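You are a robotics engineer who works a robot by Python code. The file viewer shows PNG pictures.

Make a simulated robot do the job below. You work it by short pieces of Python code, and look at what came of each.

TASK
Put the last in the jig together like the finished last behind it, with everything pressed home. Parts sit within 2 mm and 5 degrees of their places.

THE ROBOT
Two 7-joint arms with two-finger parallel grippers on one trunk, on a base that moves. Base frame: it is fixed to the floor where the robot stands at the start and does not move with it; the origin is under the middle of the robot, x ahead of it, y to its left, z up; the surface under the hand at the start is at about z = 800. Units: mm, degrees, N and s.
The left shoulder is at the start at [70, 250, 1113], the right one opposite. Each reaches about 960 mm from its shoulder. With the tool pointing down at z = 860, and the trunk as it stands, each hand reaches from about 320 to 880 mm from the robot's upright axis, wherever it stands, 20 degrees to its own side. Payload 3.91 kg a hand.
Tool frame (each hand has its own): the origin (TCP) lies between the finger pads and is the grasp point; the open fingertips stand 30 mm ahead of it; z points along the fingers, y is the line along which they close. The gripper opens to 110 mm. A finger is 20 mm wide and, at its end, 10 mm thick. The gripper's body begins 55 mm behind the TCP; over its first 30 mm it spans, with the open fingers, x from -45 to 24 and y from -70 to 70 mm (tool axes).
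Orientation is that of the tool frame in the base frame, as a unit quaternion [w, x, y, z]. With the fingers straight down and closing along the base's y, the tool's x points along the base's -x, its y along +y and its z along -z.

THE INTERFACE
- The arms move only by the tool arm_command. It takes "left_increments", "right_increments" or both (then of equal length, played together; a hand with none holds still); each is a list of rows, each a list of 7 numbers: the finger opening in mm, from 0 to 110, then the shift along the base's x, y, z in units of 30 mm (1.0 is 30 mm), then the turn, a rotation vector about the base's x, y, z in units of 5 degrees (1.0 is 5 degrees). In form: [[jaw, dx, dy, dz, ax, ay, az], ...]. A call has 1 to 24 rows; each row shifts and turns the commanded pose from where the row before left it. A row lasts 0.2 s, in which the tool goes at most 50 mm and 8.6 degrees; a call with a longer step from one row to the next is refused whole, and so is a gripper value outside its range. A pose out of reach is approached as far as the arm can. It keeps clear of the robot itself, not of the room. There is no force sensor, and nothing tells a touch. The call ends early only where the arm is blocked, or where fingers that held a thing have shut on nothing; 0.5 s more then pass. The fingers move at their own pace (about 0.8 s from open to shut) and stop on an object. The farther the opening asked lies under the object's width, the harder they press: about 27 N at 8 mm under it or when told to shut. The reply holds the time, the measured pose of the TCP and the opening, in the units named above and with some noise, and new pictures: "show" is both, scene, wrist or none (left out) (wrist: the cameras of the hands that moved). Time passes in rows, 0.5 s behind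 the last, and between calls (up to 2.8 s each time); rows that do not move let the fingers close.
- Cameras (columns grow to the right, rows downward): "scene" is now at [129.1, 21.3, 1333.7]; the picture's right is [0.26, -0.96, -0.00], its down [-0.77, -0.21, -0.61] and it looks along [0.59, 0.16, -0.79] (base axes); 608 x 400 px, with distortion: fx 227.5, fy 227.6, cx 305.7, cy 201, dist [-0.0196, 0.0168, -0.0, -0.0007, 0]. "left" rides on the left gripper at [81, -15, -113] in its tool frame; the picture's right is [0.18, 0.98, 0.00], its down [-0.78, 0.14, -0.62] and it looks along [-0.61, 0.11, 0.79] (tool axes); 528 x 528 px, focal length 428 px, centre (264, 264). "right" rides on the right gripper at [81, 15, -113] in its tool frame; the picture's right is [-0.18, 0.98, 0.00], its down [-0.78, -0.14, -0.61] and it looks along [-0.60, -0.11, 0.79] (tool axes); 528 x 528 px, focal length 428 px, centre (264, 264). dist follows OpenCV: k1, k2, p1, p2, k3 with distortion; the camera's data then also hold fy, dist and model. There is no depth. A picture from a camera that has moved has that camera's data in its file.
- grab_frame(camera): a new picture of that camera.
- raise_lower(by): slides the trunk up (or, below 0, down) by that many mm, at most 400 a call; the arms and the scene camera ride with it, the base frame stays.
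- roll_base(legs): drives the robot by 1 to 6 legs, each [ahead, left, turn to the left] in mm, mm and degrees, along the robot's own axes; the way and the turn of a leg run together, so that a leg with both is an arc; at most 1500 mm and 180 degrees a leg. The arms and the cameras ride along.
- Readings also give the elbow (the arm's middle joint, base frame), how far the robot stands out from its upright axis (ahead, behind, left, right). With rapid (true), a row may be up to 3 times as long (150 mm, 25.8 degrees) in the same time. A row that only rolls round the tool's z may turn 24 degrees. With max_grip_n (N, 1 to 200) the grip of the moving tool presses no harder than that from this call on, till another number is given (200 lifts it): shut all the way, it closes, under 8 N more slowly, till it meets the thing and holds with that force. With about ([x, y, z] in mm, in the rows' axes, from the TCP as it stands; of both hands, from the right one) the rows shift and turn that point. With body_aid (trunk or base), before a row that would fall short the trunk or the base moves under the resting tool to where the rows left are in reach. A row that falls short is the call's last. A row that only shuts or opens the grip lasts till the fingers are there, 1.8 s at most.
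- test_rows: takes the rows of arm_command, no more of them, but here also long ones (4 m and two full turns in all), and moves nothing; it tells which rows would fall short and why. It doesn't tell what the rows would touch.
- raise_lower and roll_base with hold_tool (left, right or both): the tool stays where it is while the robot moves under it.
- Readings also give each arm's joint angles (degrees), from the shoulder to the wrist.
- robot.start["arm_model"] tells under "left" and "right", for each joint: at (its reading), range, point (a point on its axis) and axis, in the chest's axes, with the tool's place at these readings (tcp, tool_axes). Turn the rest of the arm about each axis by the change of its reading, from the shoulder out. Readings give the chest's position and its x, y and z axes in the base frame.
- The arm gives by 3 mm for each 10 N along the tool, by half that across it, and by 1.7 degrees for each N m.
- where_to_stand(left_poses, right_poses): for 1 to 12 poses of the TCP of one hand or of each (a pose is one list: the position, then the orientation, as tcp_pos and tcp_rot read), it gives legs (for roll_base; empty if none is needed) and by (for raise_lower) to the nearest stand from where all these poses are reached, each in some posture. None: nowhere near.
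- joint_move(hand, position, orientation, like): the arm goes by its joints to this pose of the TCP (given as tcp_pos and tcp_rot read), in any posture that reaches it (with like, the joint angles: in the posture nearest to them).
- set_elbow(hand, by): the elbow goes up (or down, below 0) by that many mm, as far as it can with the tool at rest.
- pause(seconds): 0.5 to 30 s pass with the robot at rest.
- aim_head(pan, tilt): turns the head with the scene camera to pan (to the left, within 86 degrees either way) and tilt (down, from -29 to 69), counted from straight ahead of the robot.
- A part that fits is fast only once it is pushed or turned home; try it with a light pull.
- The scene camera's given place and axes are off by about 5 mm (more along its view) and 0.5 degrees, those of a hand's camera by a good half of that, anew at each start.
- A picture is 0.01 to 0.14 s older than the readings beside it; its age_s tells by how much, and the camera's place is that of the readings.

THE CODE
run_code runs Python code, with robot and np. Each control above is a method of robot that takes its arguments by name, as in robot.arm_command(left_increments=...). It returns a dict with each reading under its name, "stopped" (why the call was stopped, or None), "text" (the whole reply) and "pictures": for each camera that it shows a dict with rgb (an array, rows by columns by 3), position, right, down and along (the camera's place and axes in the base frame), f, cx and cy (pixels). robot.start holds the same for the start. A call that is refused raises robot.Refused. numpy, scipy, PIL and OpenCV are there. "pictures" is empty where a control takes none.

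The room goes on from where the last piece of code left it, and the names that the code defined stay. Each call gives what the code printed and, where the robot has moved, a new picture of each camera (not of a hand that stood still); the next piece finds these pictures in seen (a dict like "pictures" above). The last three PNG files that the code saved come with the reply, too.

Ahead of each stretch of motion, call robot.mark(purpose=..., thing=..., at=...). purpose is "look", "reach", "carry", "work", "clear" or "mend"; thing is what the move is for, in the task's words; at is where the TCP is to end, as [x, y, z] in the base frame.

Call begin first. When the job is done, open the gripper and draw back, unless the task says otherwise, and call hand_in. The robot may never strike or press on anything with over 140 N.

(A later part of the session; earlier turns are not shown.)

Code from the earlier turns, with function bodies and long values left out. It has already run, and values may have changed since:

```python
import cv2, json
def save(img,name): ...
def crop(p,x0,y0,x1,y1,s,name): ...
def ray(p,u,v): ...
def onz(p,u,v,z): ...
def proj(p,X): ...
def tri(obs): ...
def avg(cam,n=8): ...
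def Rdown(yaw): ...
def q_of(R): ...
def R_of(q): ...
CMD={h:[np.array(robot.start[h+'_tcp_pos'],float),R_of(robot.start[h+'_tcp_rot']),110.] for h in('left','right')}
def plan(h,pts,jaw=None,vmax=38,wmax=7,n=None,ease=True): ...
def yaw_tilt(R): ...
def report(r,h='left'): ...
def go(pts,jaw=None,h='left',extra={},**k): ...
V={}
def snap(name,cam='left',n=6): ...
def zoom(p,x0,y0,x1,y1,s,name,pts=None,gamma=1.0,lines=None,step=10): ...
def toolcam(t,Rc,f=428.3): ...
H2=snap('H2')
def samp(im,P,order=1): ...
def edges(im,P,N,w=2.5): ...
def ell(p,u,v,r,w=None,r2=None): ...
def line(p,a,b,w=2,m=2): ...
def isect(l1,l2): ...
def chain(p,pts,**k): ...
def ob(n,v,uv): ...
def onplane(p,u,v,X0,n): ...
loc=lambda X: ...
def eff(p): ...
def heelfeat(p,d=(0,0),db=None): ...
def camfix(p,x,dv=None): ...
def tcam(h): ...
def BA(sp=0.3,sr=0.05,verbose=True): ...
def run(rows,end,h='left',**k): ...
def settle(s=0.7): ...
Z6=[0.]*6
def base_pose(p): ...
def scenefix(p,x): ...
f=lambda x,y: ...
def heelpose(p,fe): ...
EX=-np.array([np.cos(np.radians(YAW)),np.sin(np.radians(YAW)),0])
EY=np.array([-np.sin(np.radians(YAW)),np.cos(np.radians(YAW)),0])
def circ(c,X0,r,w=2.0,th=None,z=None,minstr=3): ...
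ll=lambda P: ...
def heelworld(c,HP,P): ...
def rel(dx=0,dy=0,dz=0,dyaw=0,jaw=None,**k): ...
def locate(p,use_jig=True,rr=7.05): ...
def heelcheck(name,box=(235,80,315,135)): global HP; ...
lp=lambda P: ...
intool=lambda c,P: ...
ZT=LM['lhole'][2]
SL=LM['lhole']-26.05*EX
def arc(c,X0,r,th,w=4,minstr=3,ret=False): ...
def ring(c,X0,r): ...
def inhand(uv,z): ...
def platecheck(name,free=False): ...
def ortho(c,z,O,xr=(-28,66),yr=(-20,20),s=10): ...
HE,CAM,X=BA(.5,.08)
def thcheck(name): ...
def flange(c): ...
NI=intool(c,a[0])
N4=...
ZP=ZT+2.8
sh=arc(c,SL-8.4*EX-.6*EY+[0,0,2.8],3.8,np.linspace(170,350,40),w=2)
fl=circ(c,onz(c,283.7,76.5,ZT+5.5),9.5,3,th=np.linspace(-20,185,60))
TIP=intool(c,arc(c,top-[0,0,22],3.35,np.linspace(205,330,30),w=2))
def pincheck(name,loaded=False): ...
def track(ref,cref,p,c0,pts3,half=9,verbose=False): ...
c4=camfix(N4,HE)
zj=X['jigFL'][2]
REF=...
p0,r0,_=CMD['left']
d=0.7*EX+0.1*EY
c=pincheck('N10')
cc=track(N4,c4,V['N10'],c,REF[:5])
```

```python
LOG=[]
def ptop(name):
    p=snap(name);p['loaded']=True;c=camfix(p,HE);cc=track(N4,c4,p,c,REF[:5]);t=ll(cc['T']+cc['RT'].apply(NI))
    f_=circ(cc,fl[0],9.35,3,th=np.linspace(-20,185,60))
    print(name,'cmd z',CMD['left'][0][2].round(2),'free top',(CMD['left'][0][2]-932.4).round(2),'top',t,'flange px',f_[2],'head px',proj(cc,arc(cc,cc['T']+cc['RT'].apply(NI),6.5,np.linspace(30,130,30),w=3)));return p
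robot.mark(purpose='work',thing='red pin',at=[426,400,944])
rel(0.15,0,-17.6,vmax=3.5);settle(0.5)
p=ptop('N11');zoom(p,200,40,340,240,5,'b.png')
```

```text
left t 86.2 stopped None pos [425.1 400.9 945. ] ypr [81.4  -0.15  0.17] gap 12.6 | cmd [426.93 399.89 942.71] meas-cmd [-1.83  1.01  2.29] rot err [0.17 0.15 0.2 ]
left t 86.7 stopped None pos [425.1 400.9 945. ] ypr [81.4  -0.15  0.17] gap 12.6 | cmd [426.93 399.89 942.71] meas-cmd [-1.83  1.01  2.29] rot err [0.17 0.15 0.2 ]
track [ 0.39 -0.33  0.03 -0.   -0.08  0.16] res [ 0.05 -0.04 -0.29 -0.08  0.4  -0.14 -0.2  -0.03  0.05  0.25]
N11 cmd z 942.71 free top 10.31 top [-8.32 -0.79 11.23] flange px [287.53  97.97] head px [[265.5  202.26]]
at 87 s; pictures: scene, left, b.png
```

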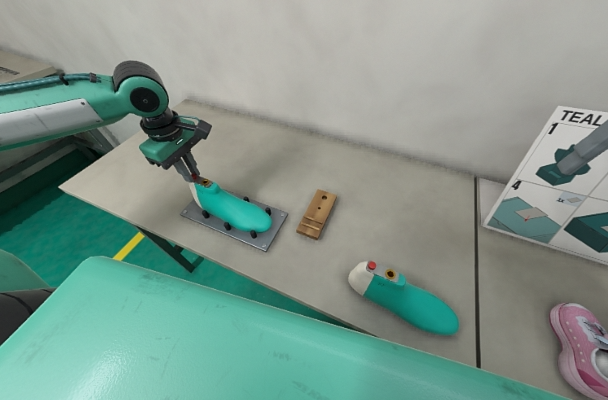

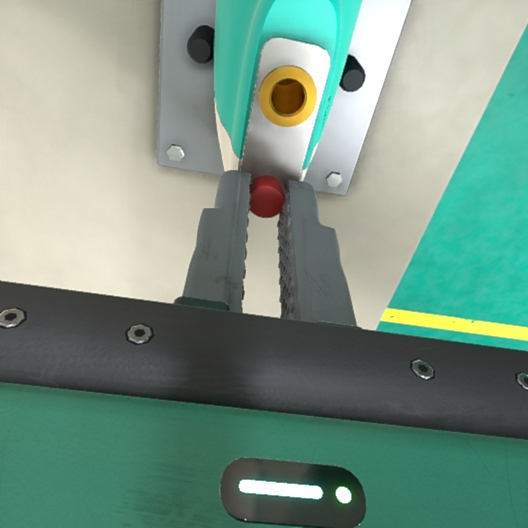

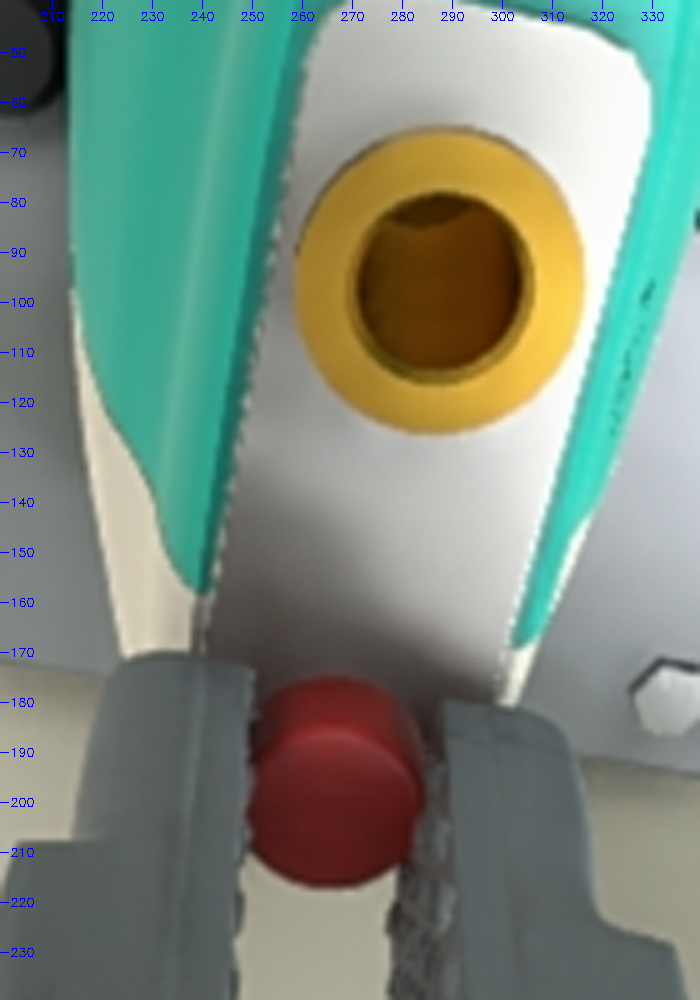

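```python
rel(0,0.05,-4,vmax=3);p=ptop('N12')
rel(0,0.05,-11,vmax=4);settle(0.7);p=ptop('N13');zoom(p,200,40,340,240,5,'b.png');zoom(p,235,135,295,225,11,'a.png',gamma=.7)
```

```text
left t 87.3 stopped None pos [426.2 400.2 943.5] ypr [81.49  0.    0.  ] gap 12.6 | cmd [426.88 399.9  938.71] meas-cmd [-0.68  0.3   4.79] rot err [0.   0.   0.29]
track [-0.84  0.21  0.93  0.12 -0.05  0.1 ] res [ 0.04 -0.08 -0.13 -0.02  0.22  0.04 -0.17 -0.05  0.04  0.16]
N12 cmd z 938.71 free top 6.31 top [-8.28 -0.56 10.32] flange px [287.    98.66] head px [[265.46 202.26]]
left t 88.4 stopped None pos [426.2 400.1 943.3] ypr [81.4  -0.32  0.02] gap 12.6 | cmd [426.83 399.9  927.71] meas-cmd [-0.63  0.2  15.59] rot err [ 0.32 -0.02  0.2 ]
left t 89.1 stopped None pos [426.3 400.  943.3] ypr [81.4  -0.32  0.02] gap 12.6 | cmd [426.83 399.9  927.71] meas-cmd [-0.53  0.1  15.59] rot err [ 0.32 -0.02  0.2 ]
track [-0.06  0.29  0.46  0.05 -0.07  0.1 ] res [ 0.11 -0.04 -0.01 -0.14  0.28  0.1  -0.26 -0.06 -0.12  0.14]
N13 cmd z 927.71 free top -4.69 top [-8.22 -0.69 10.06] flange px [287.16  99.14] head px [[265.45 202.29]]
at 89 s; pictures: scene, b.png, a.png
```

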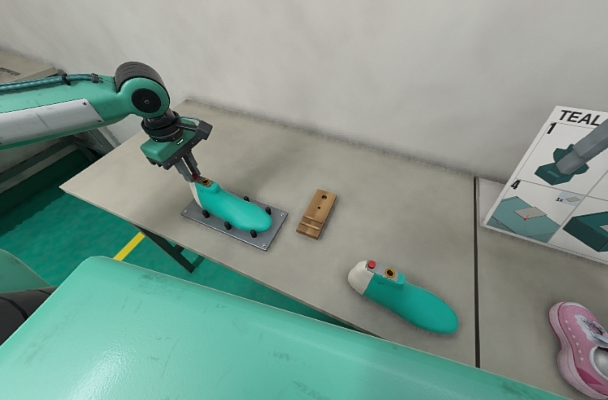

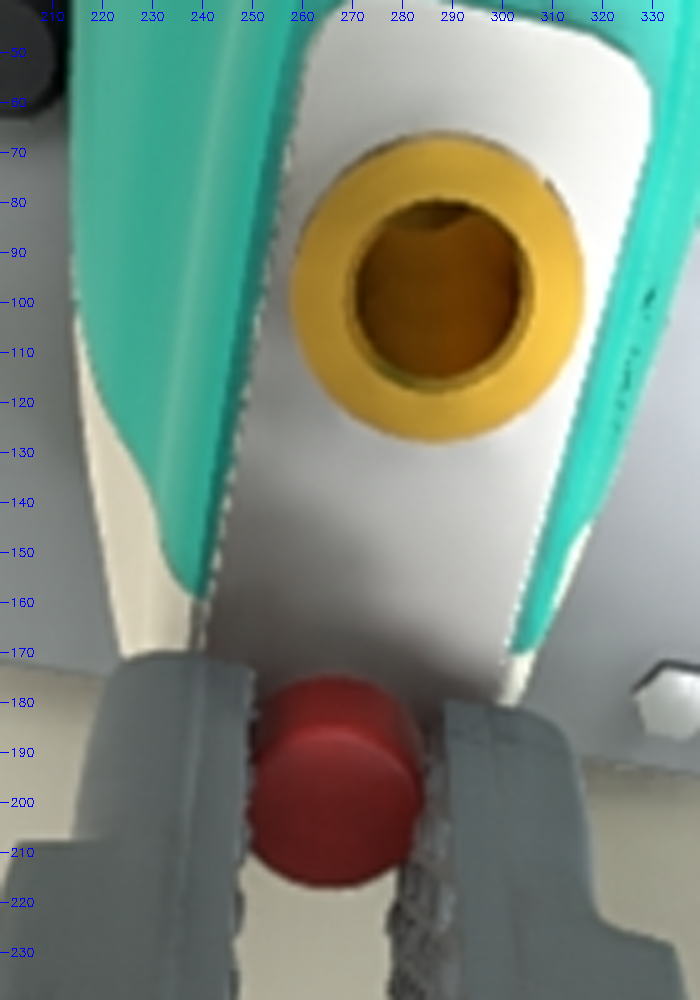

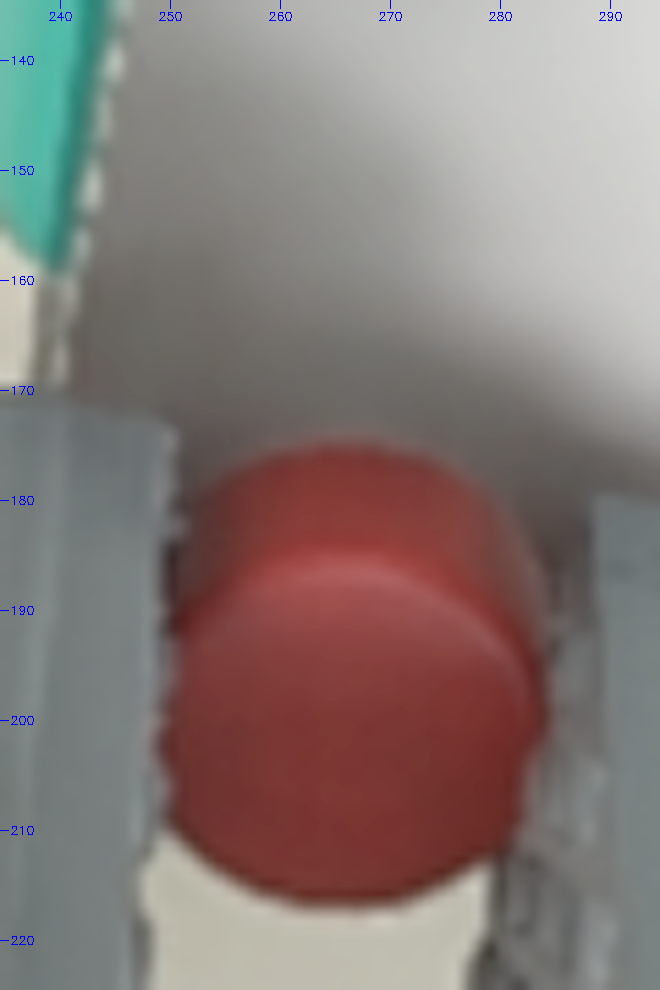

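```python
p0,r0,_=CMD['left']
rows=[[0.,0,0,d/30,0,0,0] for d in (4,4,3,2,1,.6,.4)]
run(rows,[p0+[0,0,15],r0,0.]);settle(0.7);p=ptop('N14');zoom(p,200,40,340,240,5,'b.png')
```

```text
left t 91.4 stopped None pos [426.3 400.8 943.1] ypr [81.4  -0.07  0.09] gap 12.6 | cmd [426.83 399.9  942.71] meas-cmd [-0.53  0.9   0.39] rot err [0.09 0.07 0.2 ]
left t 92.1 stopped None pos [426.2 400.7 943.1] ypr [81.4  -0.07  0.09] gap 12.6 | cmd [426.83 399.9  942.71] meas-cmd [-0.63  0.8   0.39] rot err [0.09 0.07 0.2 ]
track [-0.23 -0.4   0.97  0.02 -0.08  0.15] res [ 0.06 -0.03 -0.24 -0.05  0.42 -0.1  -0.26 -0.01  0.03  0.18]
N14 cmd z 942.71 free top 10.31 top [-8.73 -0.29 10.47] flange px [286.53  97.19] head px [[265.44 202.25]]
at 92 s; pictures: scene, b.png
```

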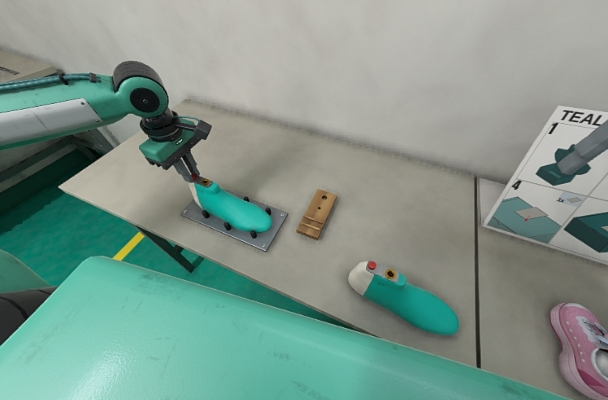

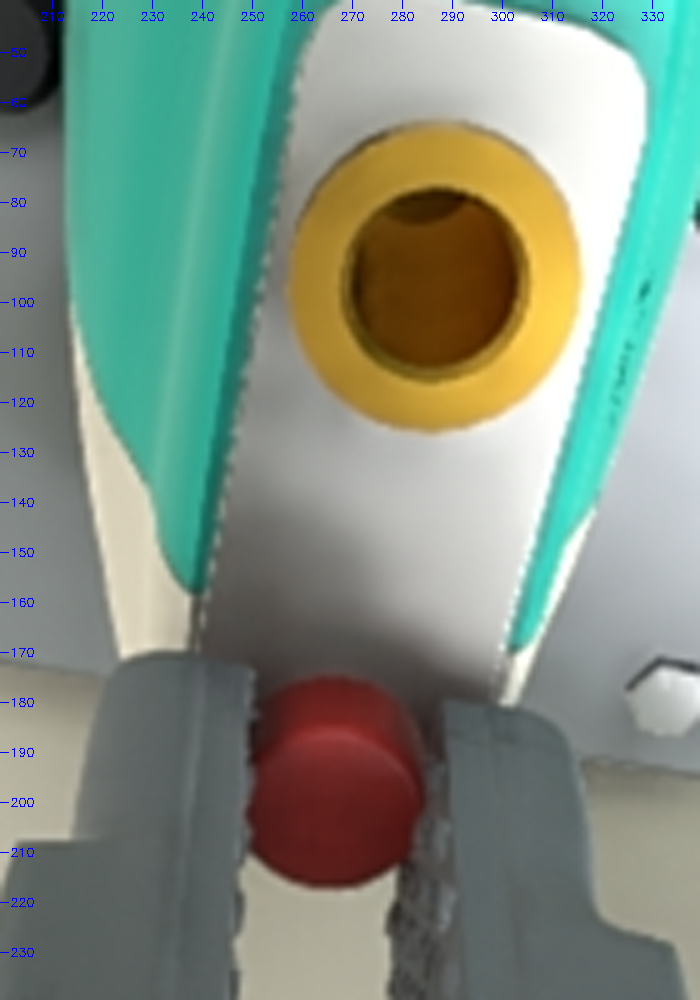

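```python
def colat(l,v): return l[0][0]+(v-l[0][1])*l[1][0]/l[1][1]
def rowat(l,u): return l[0][1]+(u-l[0][0])*l[1][1]/l[1][0]
for v in['N7','N8','N9','N11','N12','N13','N14']:
    p=V[v]
    print(v,'heelL %.2f heelR %.2f lastL %.2f plateR_front %.2f plateR_back %.2f plateFront %.2f split %.2f'%(colat(line(p,(217.5,135),(223.5,168),w=2.5),152),colat(line(p,(316,146),(304,178),w=2.5),162),colat(line(p,(214,45),(213.5,92),w=2.5),70),colat(line(p,(328,72),(320,103),w=2.5),88),colat(line(p,(313,130),(304,163),w=2.5),146),rowat(line(p,(278,38),(312,44),w=7),295),colat(line(p,(219,120),(229,138),w=4),129)))
im=np.hstack([cv2.resize(V[v]['rgb'][90:200,205:255],None,fx=6,fy=6,interpolation=cv2.INTER_CUBIC) for v in['N9','N11','N13','N14']]);save(im,'a.png')
im=np.hstack([cv2.resize(V[v]['rgb'][110:200,280:330],None,fx=6,fy=6,interpolation=cv2.INTER_CUBIC) for v in['N9','N11','N13','N14']]);save(im,'b.png')
```

```text
N7 heelL 221.79 heelR 307.73 lastL 214.23 plateR_front 322.09 plateR_back 310.15 plateFront 35.97 split 227.72
N8 heelL 220.25 heelR 309.47 lastL 213.46 plateR_front 323.99 plateR_back 308.09 plateFront 40.72 split 224.37
N9 heelL 221.22 heelR 308.66 lastL 213.93 plateR_front 322.19 plateR_back 306.65 plateFront 38.67 split 226.33
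N11 heelL 220.47 heelR 308.97 lastL 213.39 plateR_front 323.61 plateR_back 307.63 plateFront 40.49 split 224.72
N12 heelL 220.03 heelR 309.27 lastL 213.28 plateR_front 323.58 plateR_back 307.61 plateFront 41.00 split 224.12
N13 heelL 220.42 heelR 310.44 lastL 213.60 plateR_front 323.84 plateR_back 307.78 plateFront 41.24 split 224.60
N14 heelL 219.96 heelR 310.13 lastL 212.43 plateR_front 322.95 plateR_back 306.98 plateFront 40.23 split 224.08
at 92 s; pictures: a.png, b.png
```

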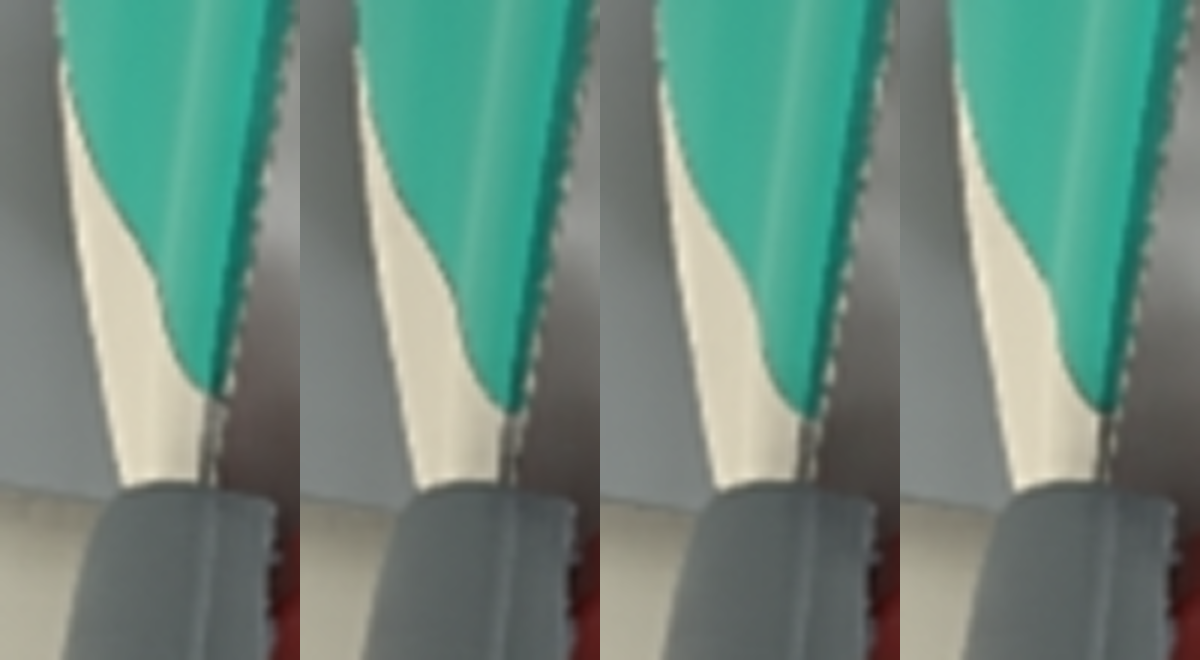

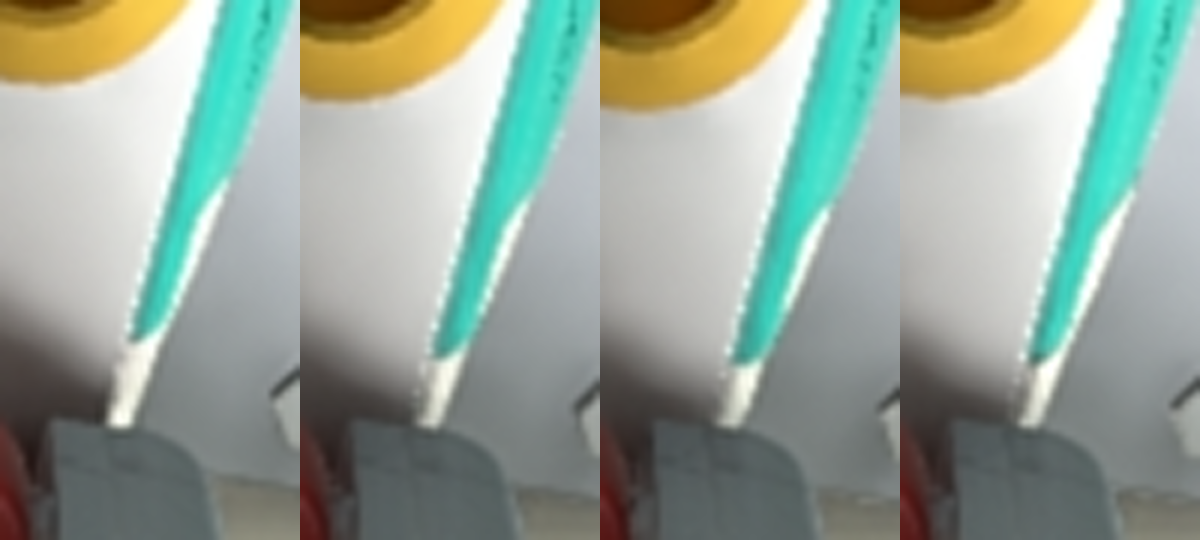

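```python
def edgerep(v):
    p=V[v]
    print(v,'heelL %.2f heelR %.2f lastL %.2f plateR_front %.2f plateR_back %.2f plateFront %.2f split %.2f'%(colat(line(p,(217.5,135),(223.5,168),w=2.5),152),colat(line(p,(316,146),(304,178),w=2.5),162),colat(line(p,(214,45),(213.5,92),w=2.5),70),colat(line(p,(328,72),(320,103),w=2.5),88),colat(line(p,(313,130),(304,163),w=2.5),146),rowat(line(p,(278,38),(312,44),w=7),295),colat(line(p,(219,120),(229,138),w=4),129)))
rel(0,0,1.0,n=2,ease=False);settle(0.7);p=ptop('N15');edgerep('N15');zoom(p,200,40,340,240,5,'b.png')
```

```text
left t 93.3 stopped None pos [425.2 400.7 945. ] ypr [81.4  -0.06  0.25] gap 12.6 | cmd [426.83 399.9  943.71] meas-cmd [-1.63  0.8   1.29] rot err [0.1  0.24 0.2 ]
left t 94.0 stopped None pos [425.2 400.8 944.8] ypr [81.4  -0.06  0.25] gap 12.6 | cmd [426.83 399.9  943.71] meas-cmd [-1.63  0.9   1.09] rot err [0.1  0.24 0.2 ]
track [ 0.21 -0.34  0.3   0.02 -0.1   0.12] res [ 0.08  0.01 -0.09  0.04  0.22  0.01 -0.25 -0.12  0.02  0.06]
N15 cmd z 943.71 free top 11.31 top [-8.66 -0.35 11.81] flange px [286.24  95.97] head px [[265.49 202.25]]
N15 heelL 220.43 heelR 309.52 lastL 212.53 plateR_front 322.27 plateR_back 306.63 plateFront 39.61 split 225.00
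at 94 s; pictures: scene, b.png
```

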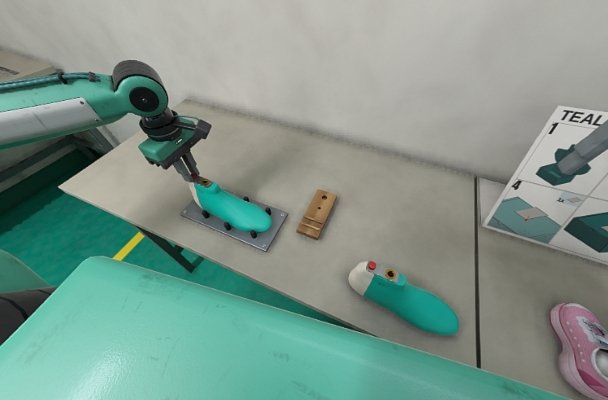

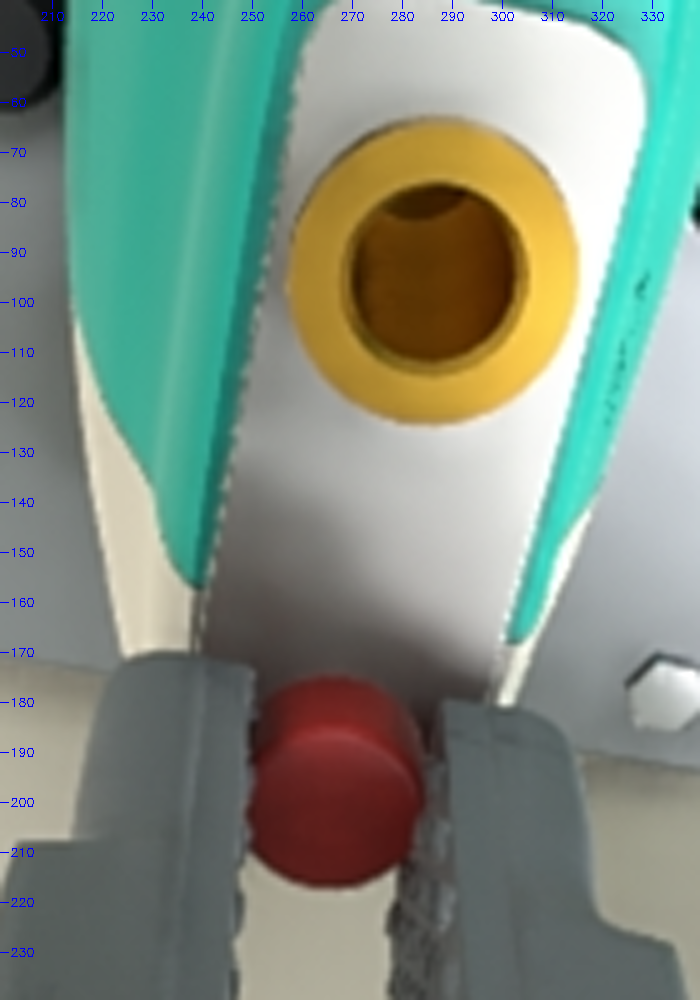

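```python
T8=V['T8'];c8=camfix(T8,HE)
R8=np.array([onz(c8,173,200,zj+2),onz(c8,195,116,zj+22),onz(c8,328,140,zj+22),onz(c8,380,6,zj+22),onz(c8,275,112,ZT)])[[0,1,2,4]]
for v in['T7','T8','T9','T10']:
    p=V[v];p['loaded']=v=='T9';cc=track(T8,c8,p,camfix(p,HE),R8,half=8)
    y0={'T7':158,'T8':147,'T9':155,'T10':153}[v];l=line(p,(254,y0-2.2),(286,y0+2.2),w=3)
    print(v,'plate front',ll(onz(cc,270,rowat(l,270),ZP)),'fingertip',ll(cc['T']+cc['RT'].apply([0,0,29.8])))
    if v!='T9':
        s1=circ(cc,SL-8.2*EX-.7*EY+[0,0,2.8],3.8,3)[0];f1=arc(cc,SL+27.5*EX-.5*EY+[0,0,{'T7':8.5,'T8':7,'T10':6}[v]],9.4,np.linspace(20,140,50),w=3)
        print('   small',ll(s1),'flange at z6',ll(onz(cc,*proj(cc,f1)[0],ZT+6)))
zoom(H2,485,160,528,215,16,'a.png',gamma=.7);zoom(V['P3'],250,180,285,212,22,'b.png',gamma=.7);zoom(V['T7'],235,148,305,195,14,'c.png',gamma=.7)
```

```text
track [-0.38  0.53  0.24  0.01 -0.04 -0.04] res [-0.04  0.01  0.03 -0.02 -0.05  0.02  0.03 -0.01]
T7 plate front [43.84 -1.38  2.8 ] fingertip [28.02 -0.48  4.49]
   small [-8.12 -0.47  2.8 ] flange at z6 [25.3   0.02  6.  ]
track [0. 0. 0. 0. 0. 0.] res [-0. -0.  0.  0.  0.  0.  0. -0.]
T8 plate front [43.85 -1.14  2.8 ] fingertip [27.65 -0.29 13.32]
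   small [-8.2 -0.7  2.8] flange at z6 [27.06 -0.36  6.  ]
track [-0.29  0.23  0.83  0.22 -0.11 -0.13] res [-0.14 -0.    0.1   0.11 -0.14  0.19  0.1  -0.19]
T9 plate front [44.11 -0.91  2.8 ] fingertip [28.36 -0.03  7.44]
track [ 0.2   0.64 -0.24 -0.07  0.09  0.01] res [-0.03  0.28  0.22 -0.39 -0.03 -0.06 -0.11  0.15]
T10 plate front [43.59 -1.05  2.8 ] fingertip [27.99 -0.21  9.09]
   small [-8.54 -0.48  2.8 ] flange at z6 [27.38 -0.25  6.  ]
at 94 s; pictures: a.png, b.png, c.png
```

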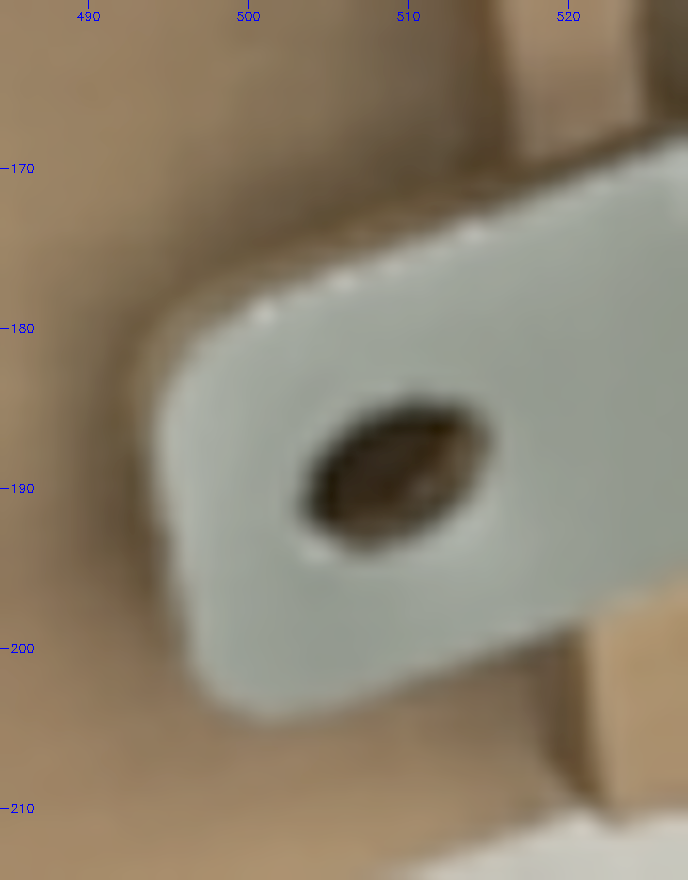

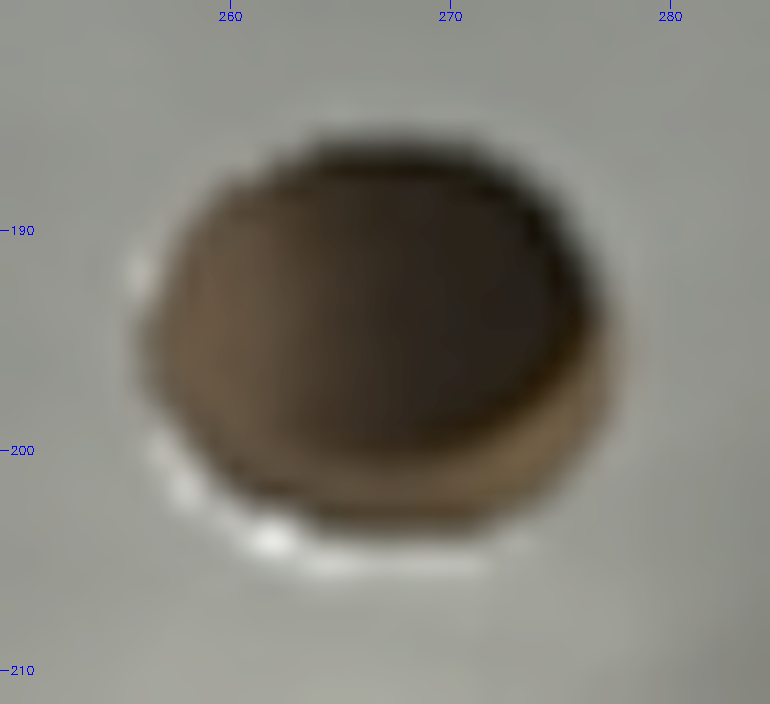

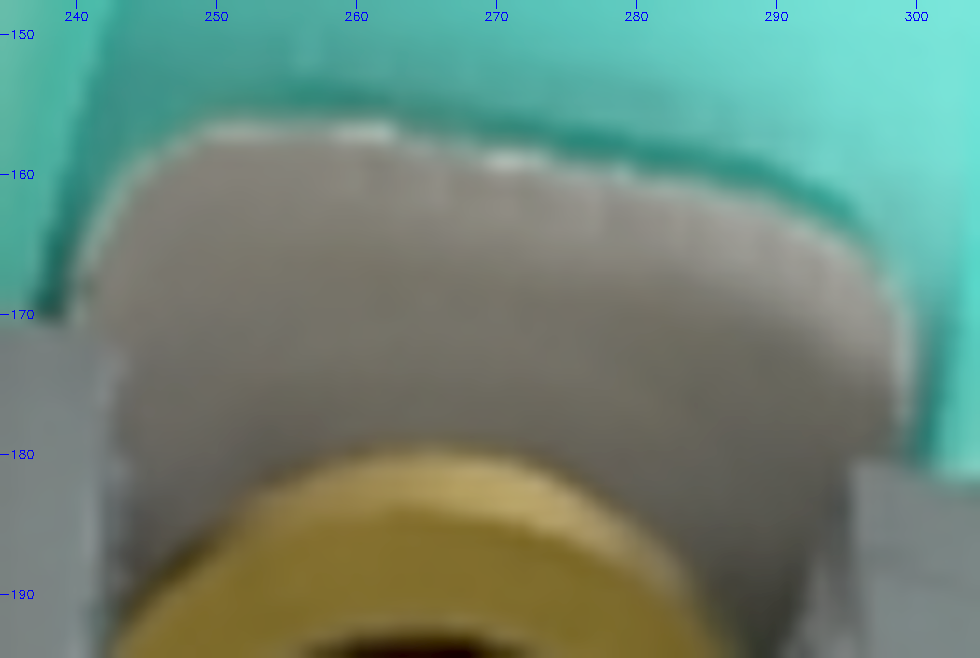

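```python
robot.mark(purpose='mend',thing='red pin',at=[426,400,946])
p0,r0,_=CMD['left']
run([[20.]+Z6,[20.,0,0,1/30,0,0,0]],[p0+[0,0,1],r0,20.])
def pinfree(name):
    p=snap(name);p['loaded']=True;cc=track(N4,c4,p,camfix(p,HE),REF[:5])
    a=circ(cc,SL-8.4*EX-.6*EY+[0,0,10.2],6.55,3);print(name,'head at z10.2',ll(a[0]),a[1],a[2],'back arc',ll(arc(cc,a[0],6.5,np.linspace(30,130,30),w=3)),'fingertip',ll(cc['T']+cc['RT'].apply([0,0,29.8])))
    zoom(p,225,135,305,235,9,'a.png',gamma=.7);zoom(p,200,40,340,240,5,'b.png');return cc
cc=pinfree('N16')
```

```text
left t 95.0 stopped None pos [425.2 400.8 944.6] ypr [81.4  -0.06  0.25] gap 19.7 | cmd [426.83 399.9  944.71] meas-cmd [-1.63  0.9  -0.11] rot err [0.1  0.24 0.2 ]
track [ 0.17 -0.35  0.29  0.03 -0.09  0.12] res [ 0.06  0.   -0.06  0.05  0.14  0.04 -0.18 -0.17  0.03  0.09]
N16 head at z10.2 [-9.15 -0.27 10.2 ] 6.842027957335024 [265.81 201.57] back arc [-9.49 -0.32 10.2 ] fingertip [-10.49  -0.56   6.16]
at 95 s; pictures: scene, left, a.png, b.png
```

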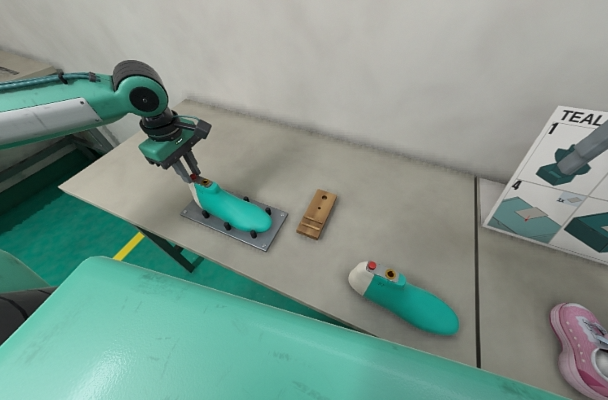

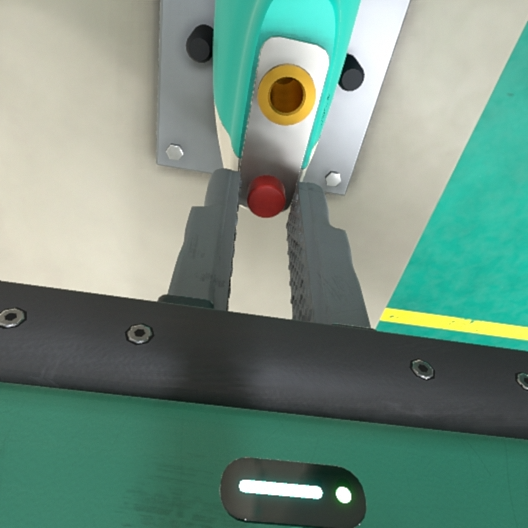

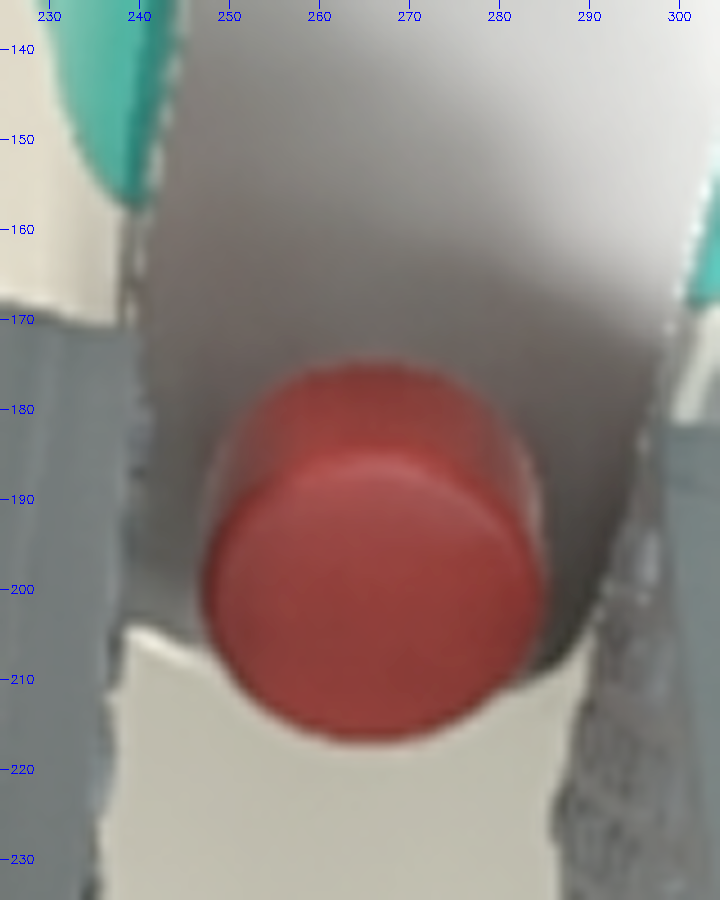

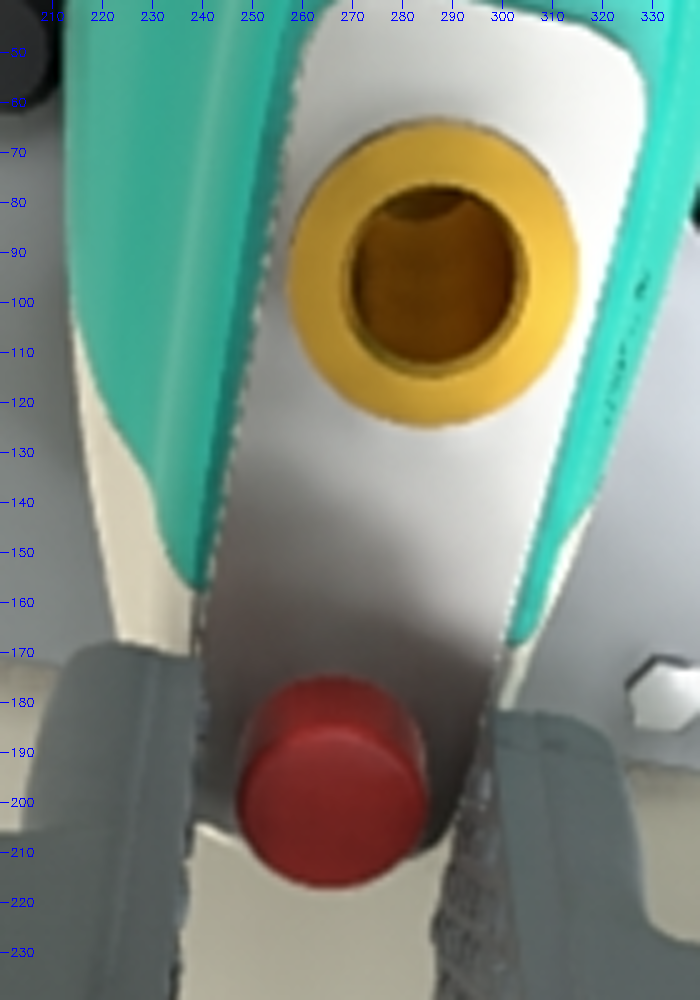

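```python
robot.mark(purpose='work',thing='red pin',at=[426,398,950])
rel(1.8,-0.1,10,vmax=6,ease=False)
cc=pinfree('N17');NUP=CMD['left'][0].copy()
```

```text
left t 95.7 stopped None pos [425.  397.7 955.5] ypr [81.4  -0.06  0.25] gap 19.7 | cmd [426.65 398.11 954.71] meas-cmd [-1.65 -0.41  0.79] rot err [0.1  0.24 0.2 ]
track [ 0.23  0.16  0.7   0.04 -0.12  0.05] res [ 0.02 -0.05 -0.28  0.11  0.03 -0.19  0.02 -0.04  0.15  0.17]
N17 head at z10.2 [-8.89 -0.38 10.2 ] 6.86565666979857 [265.4  192.74] back arc [-9.3  -0.34 10.2 ] fingertip [-8.18 -0.9  16.56]
at 96 s; pictures: scene, left, a.png, b.png
```

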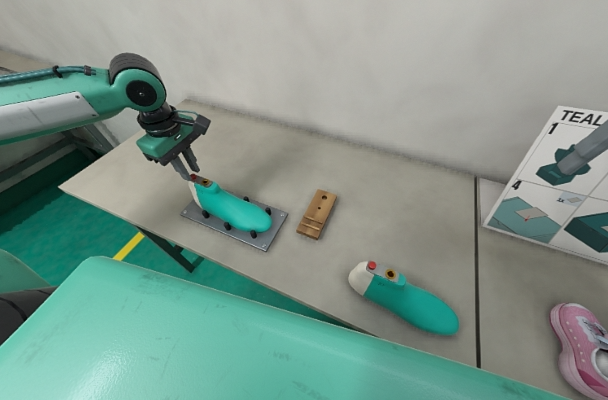

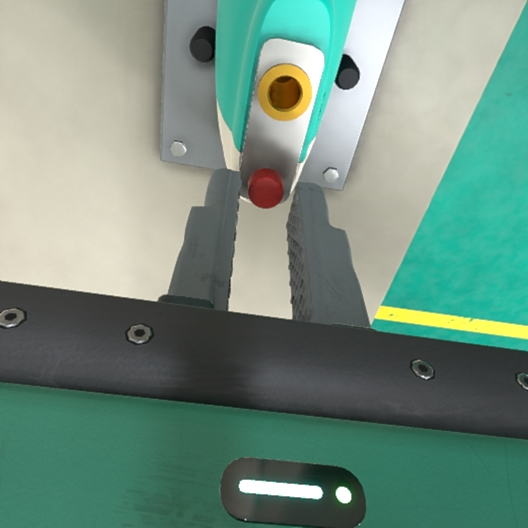

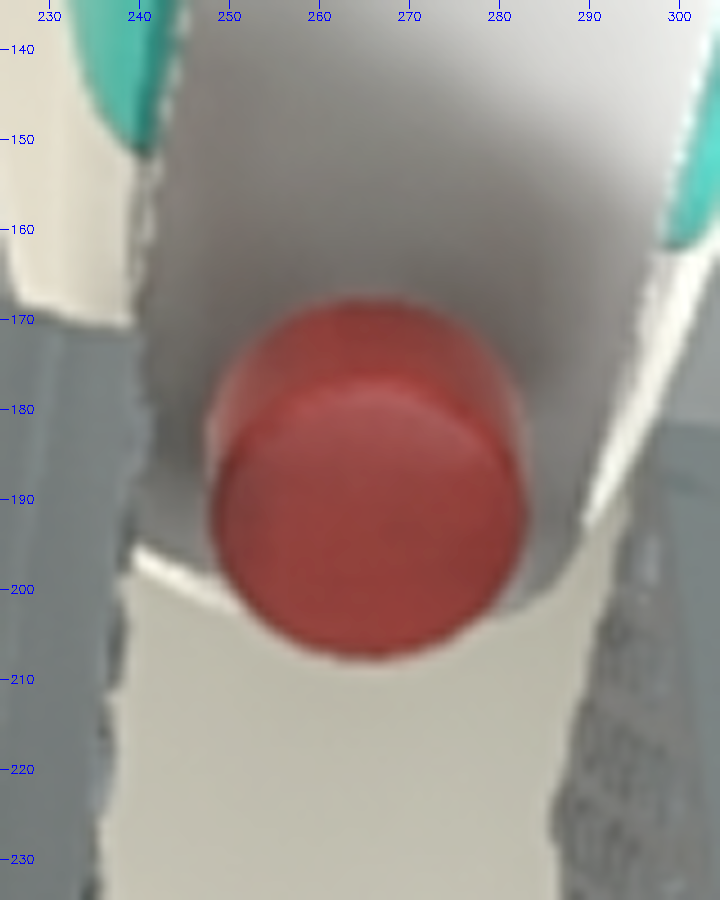

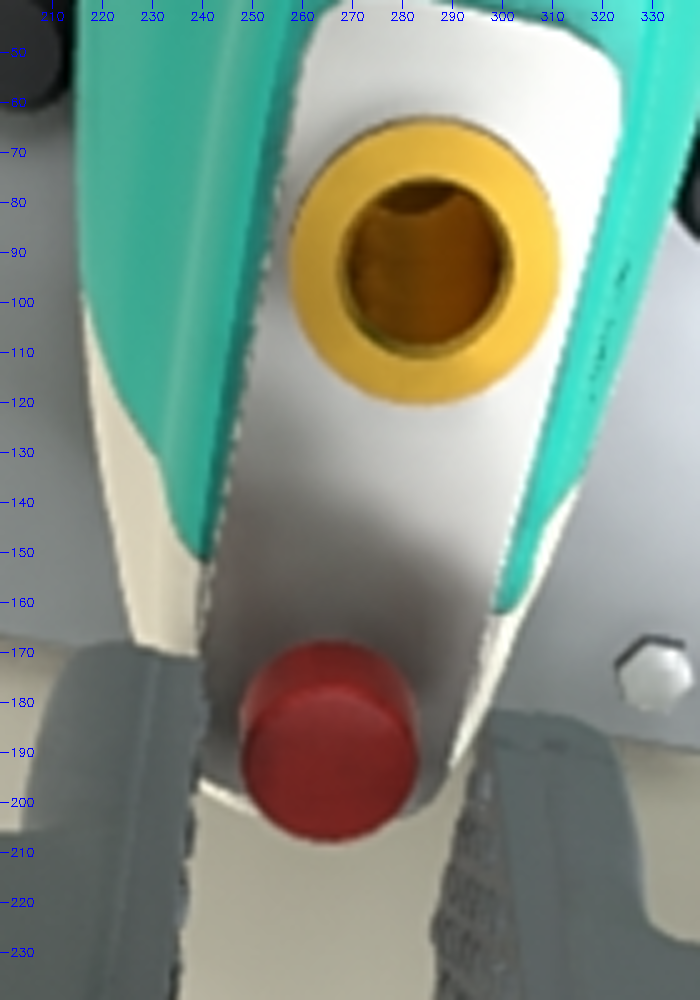

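```python
CMD['left'][2]=0.
p0,r0,_=CMD['left']
rows,end=plan('left',[(p0+0.2*EY+[0,0,-19],r0)],vmax=4.5)
run([[0.]+Z6]+rows,end);settle(0.5)
p=snap('N18');p['loaded']=True;cc=track(N4,c4,p,camfix(p,HE),REF[:5]);print('fingertip',ll(cc['T']+cc['RT'].apply([0,0,29.8])))
zoom(p,200,40,340,240,5,'b.png')
```

```text
left t 97.6 stopped None pos [425.7 398.  952.2] ypr [81.49 -0.35 -0.3 ] gap 0.0 | cmd [426.46 398.14 935.71] meas-cmd [-0.76 -0.14 16.49] rot err [ 0.3  -0.35  0.29]
left t 98.2 stopped None pos [426.  397.8 952.2] ypr [81.49 -0.35 -0.3 ] gap 0.0 | cmd [426.46 398.14 935.71] meas-cmd [-0.46 -0.34 16.49] rot err [ 0.3  -0.35  0.29]
track [-0.46 -0.48  0.18 -0.16 -0.02  0.19] res [ 0.01  0.06 -0.38 -0.04  0.66 -0.38 -0.3   0.17  0.08  0.08]
fingertip [-7.3  -1.66 12.41]
at 98 s; pictures: scene, left, b.png
```

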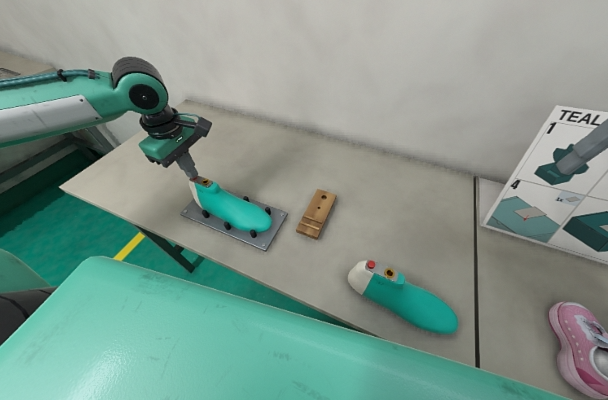

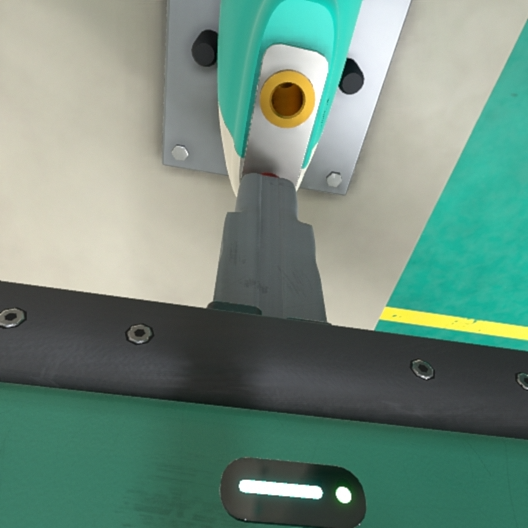

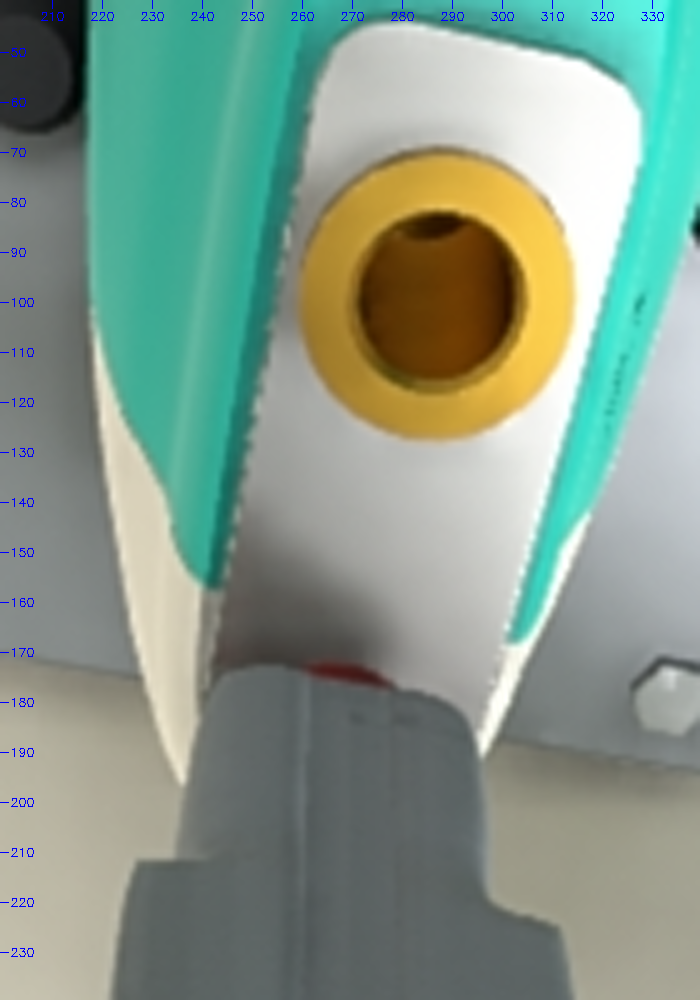

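```python
p0,r0,_=CMD['left']
rows=[[0.,0,0,d/30,0,0,0] for d in (6,6,4,2.5)]+[[0.]+Z6,[21.]+Z6]
CMD['left']=[p0+[0,0,18.5],r0,21.]
r2,end=plan('left',[(NUP+0.2*EY-0.3*EX+[0,0,-9.6],r0)],n=2,ease=False)
run(rows+r2,end);settle(0.5)
cc=pinfree('N19')
```

```text
left t 100.4 stopped None pos [424.1 399.6 946.8] ypr [81.4  -0.06  0.25] gap 20.8 | cmd [426.5  398.44 945.11] meas-cmd [-2.4   1.16  1.69] rot err [0.1  0.24 0.2 ]
left t 100.9 stopped None pos [424.4 399.2 947. ] ypr [81.4  -0.06  0.25] gap 20.8 | cmd [426.5  398.44 945.11] meas-cmd [-2.1   0.76  1.89] rot err [0.1  0.24 0.2 ]
track [ 0.14 -0.02  0.45 -0.16 -0.03  0.17] res [ 0.    0.16 -0.07  0.07  0.22 -0.03 -0.21 -0.25  0.09 -0.02]
N19 head at z10.2 [-9.11 -0.21 10.2 ] 6.59183933178705 [263.62 202.89] back arc [-9.18 -0.24 10.2 ] fingertip [-8.87  0.03  7.7 ]
at 101 s; pictures: scene, left, a.png, b.png
```

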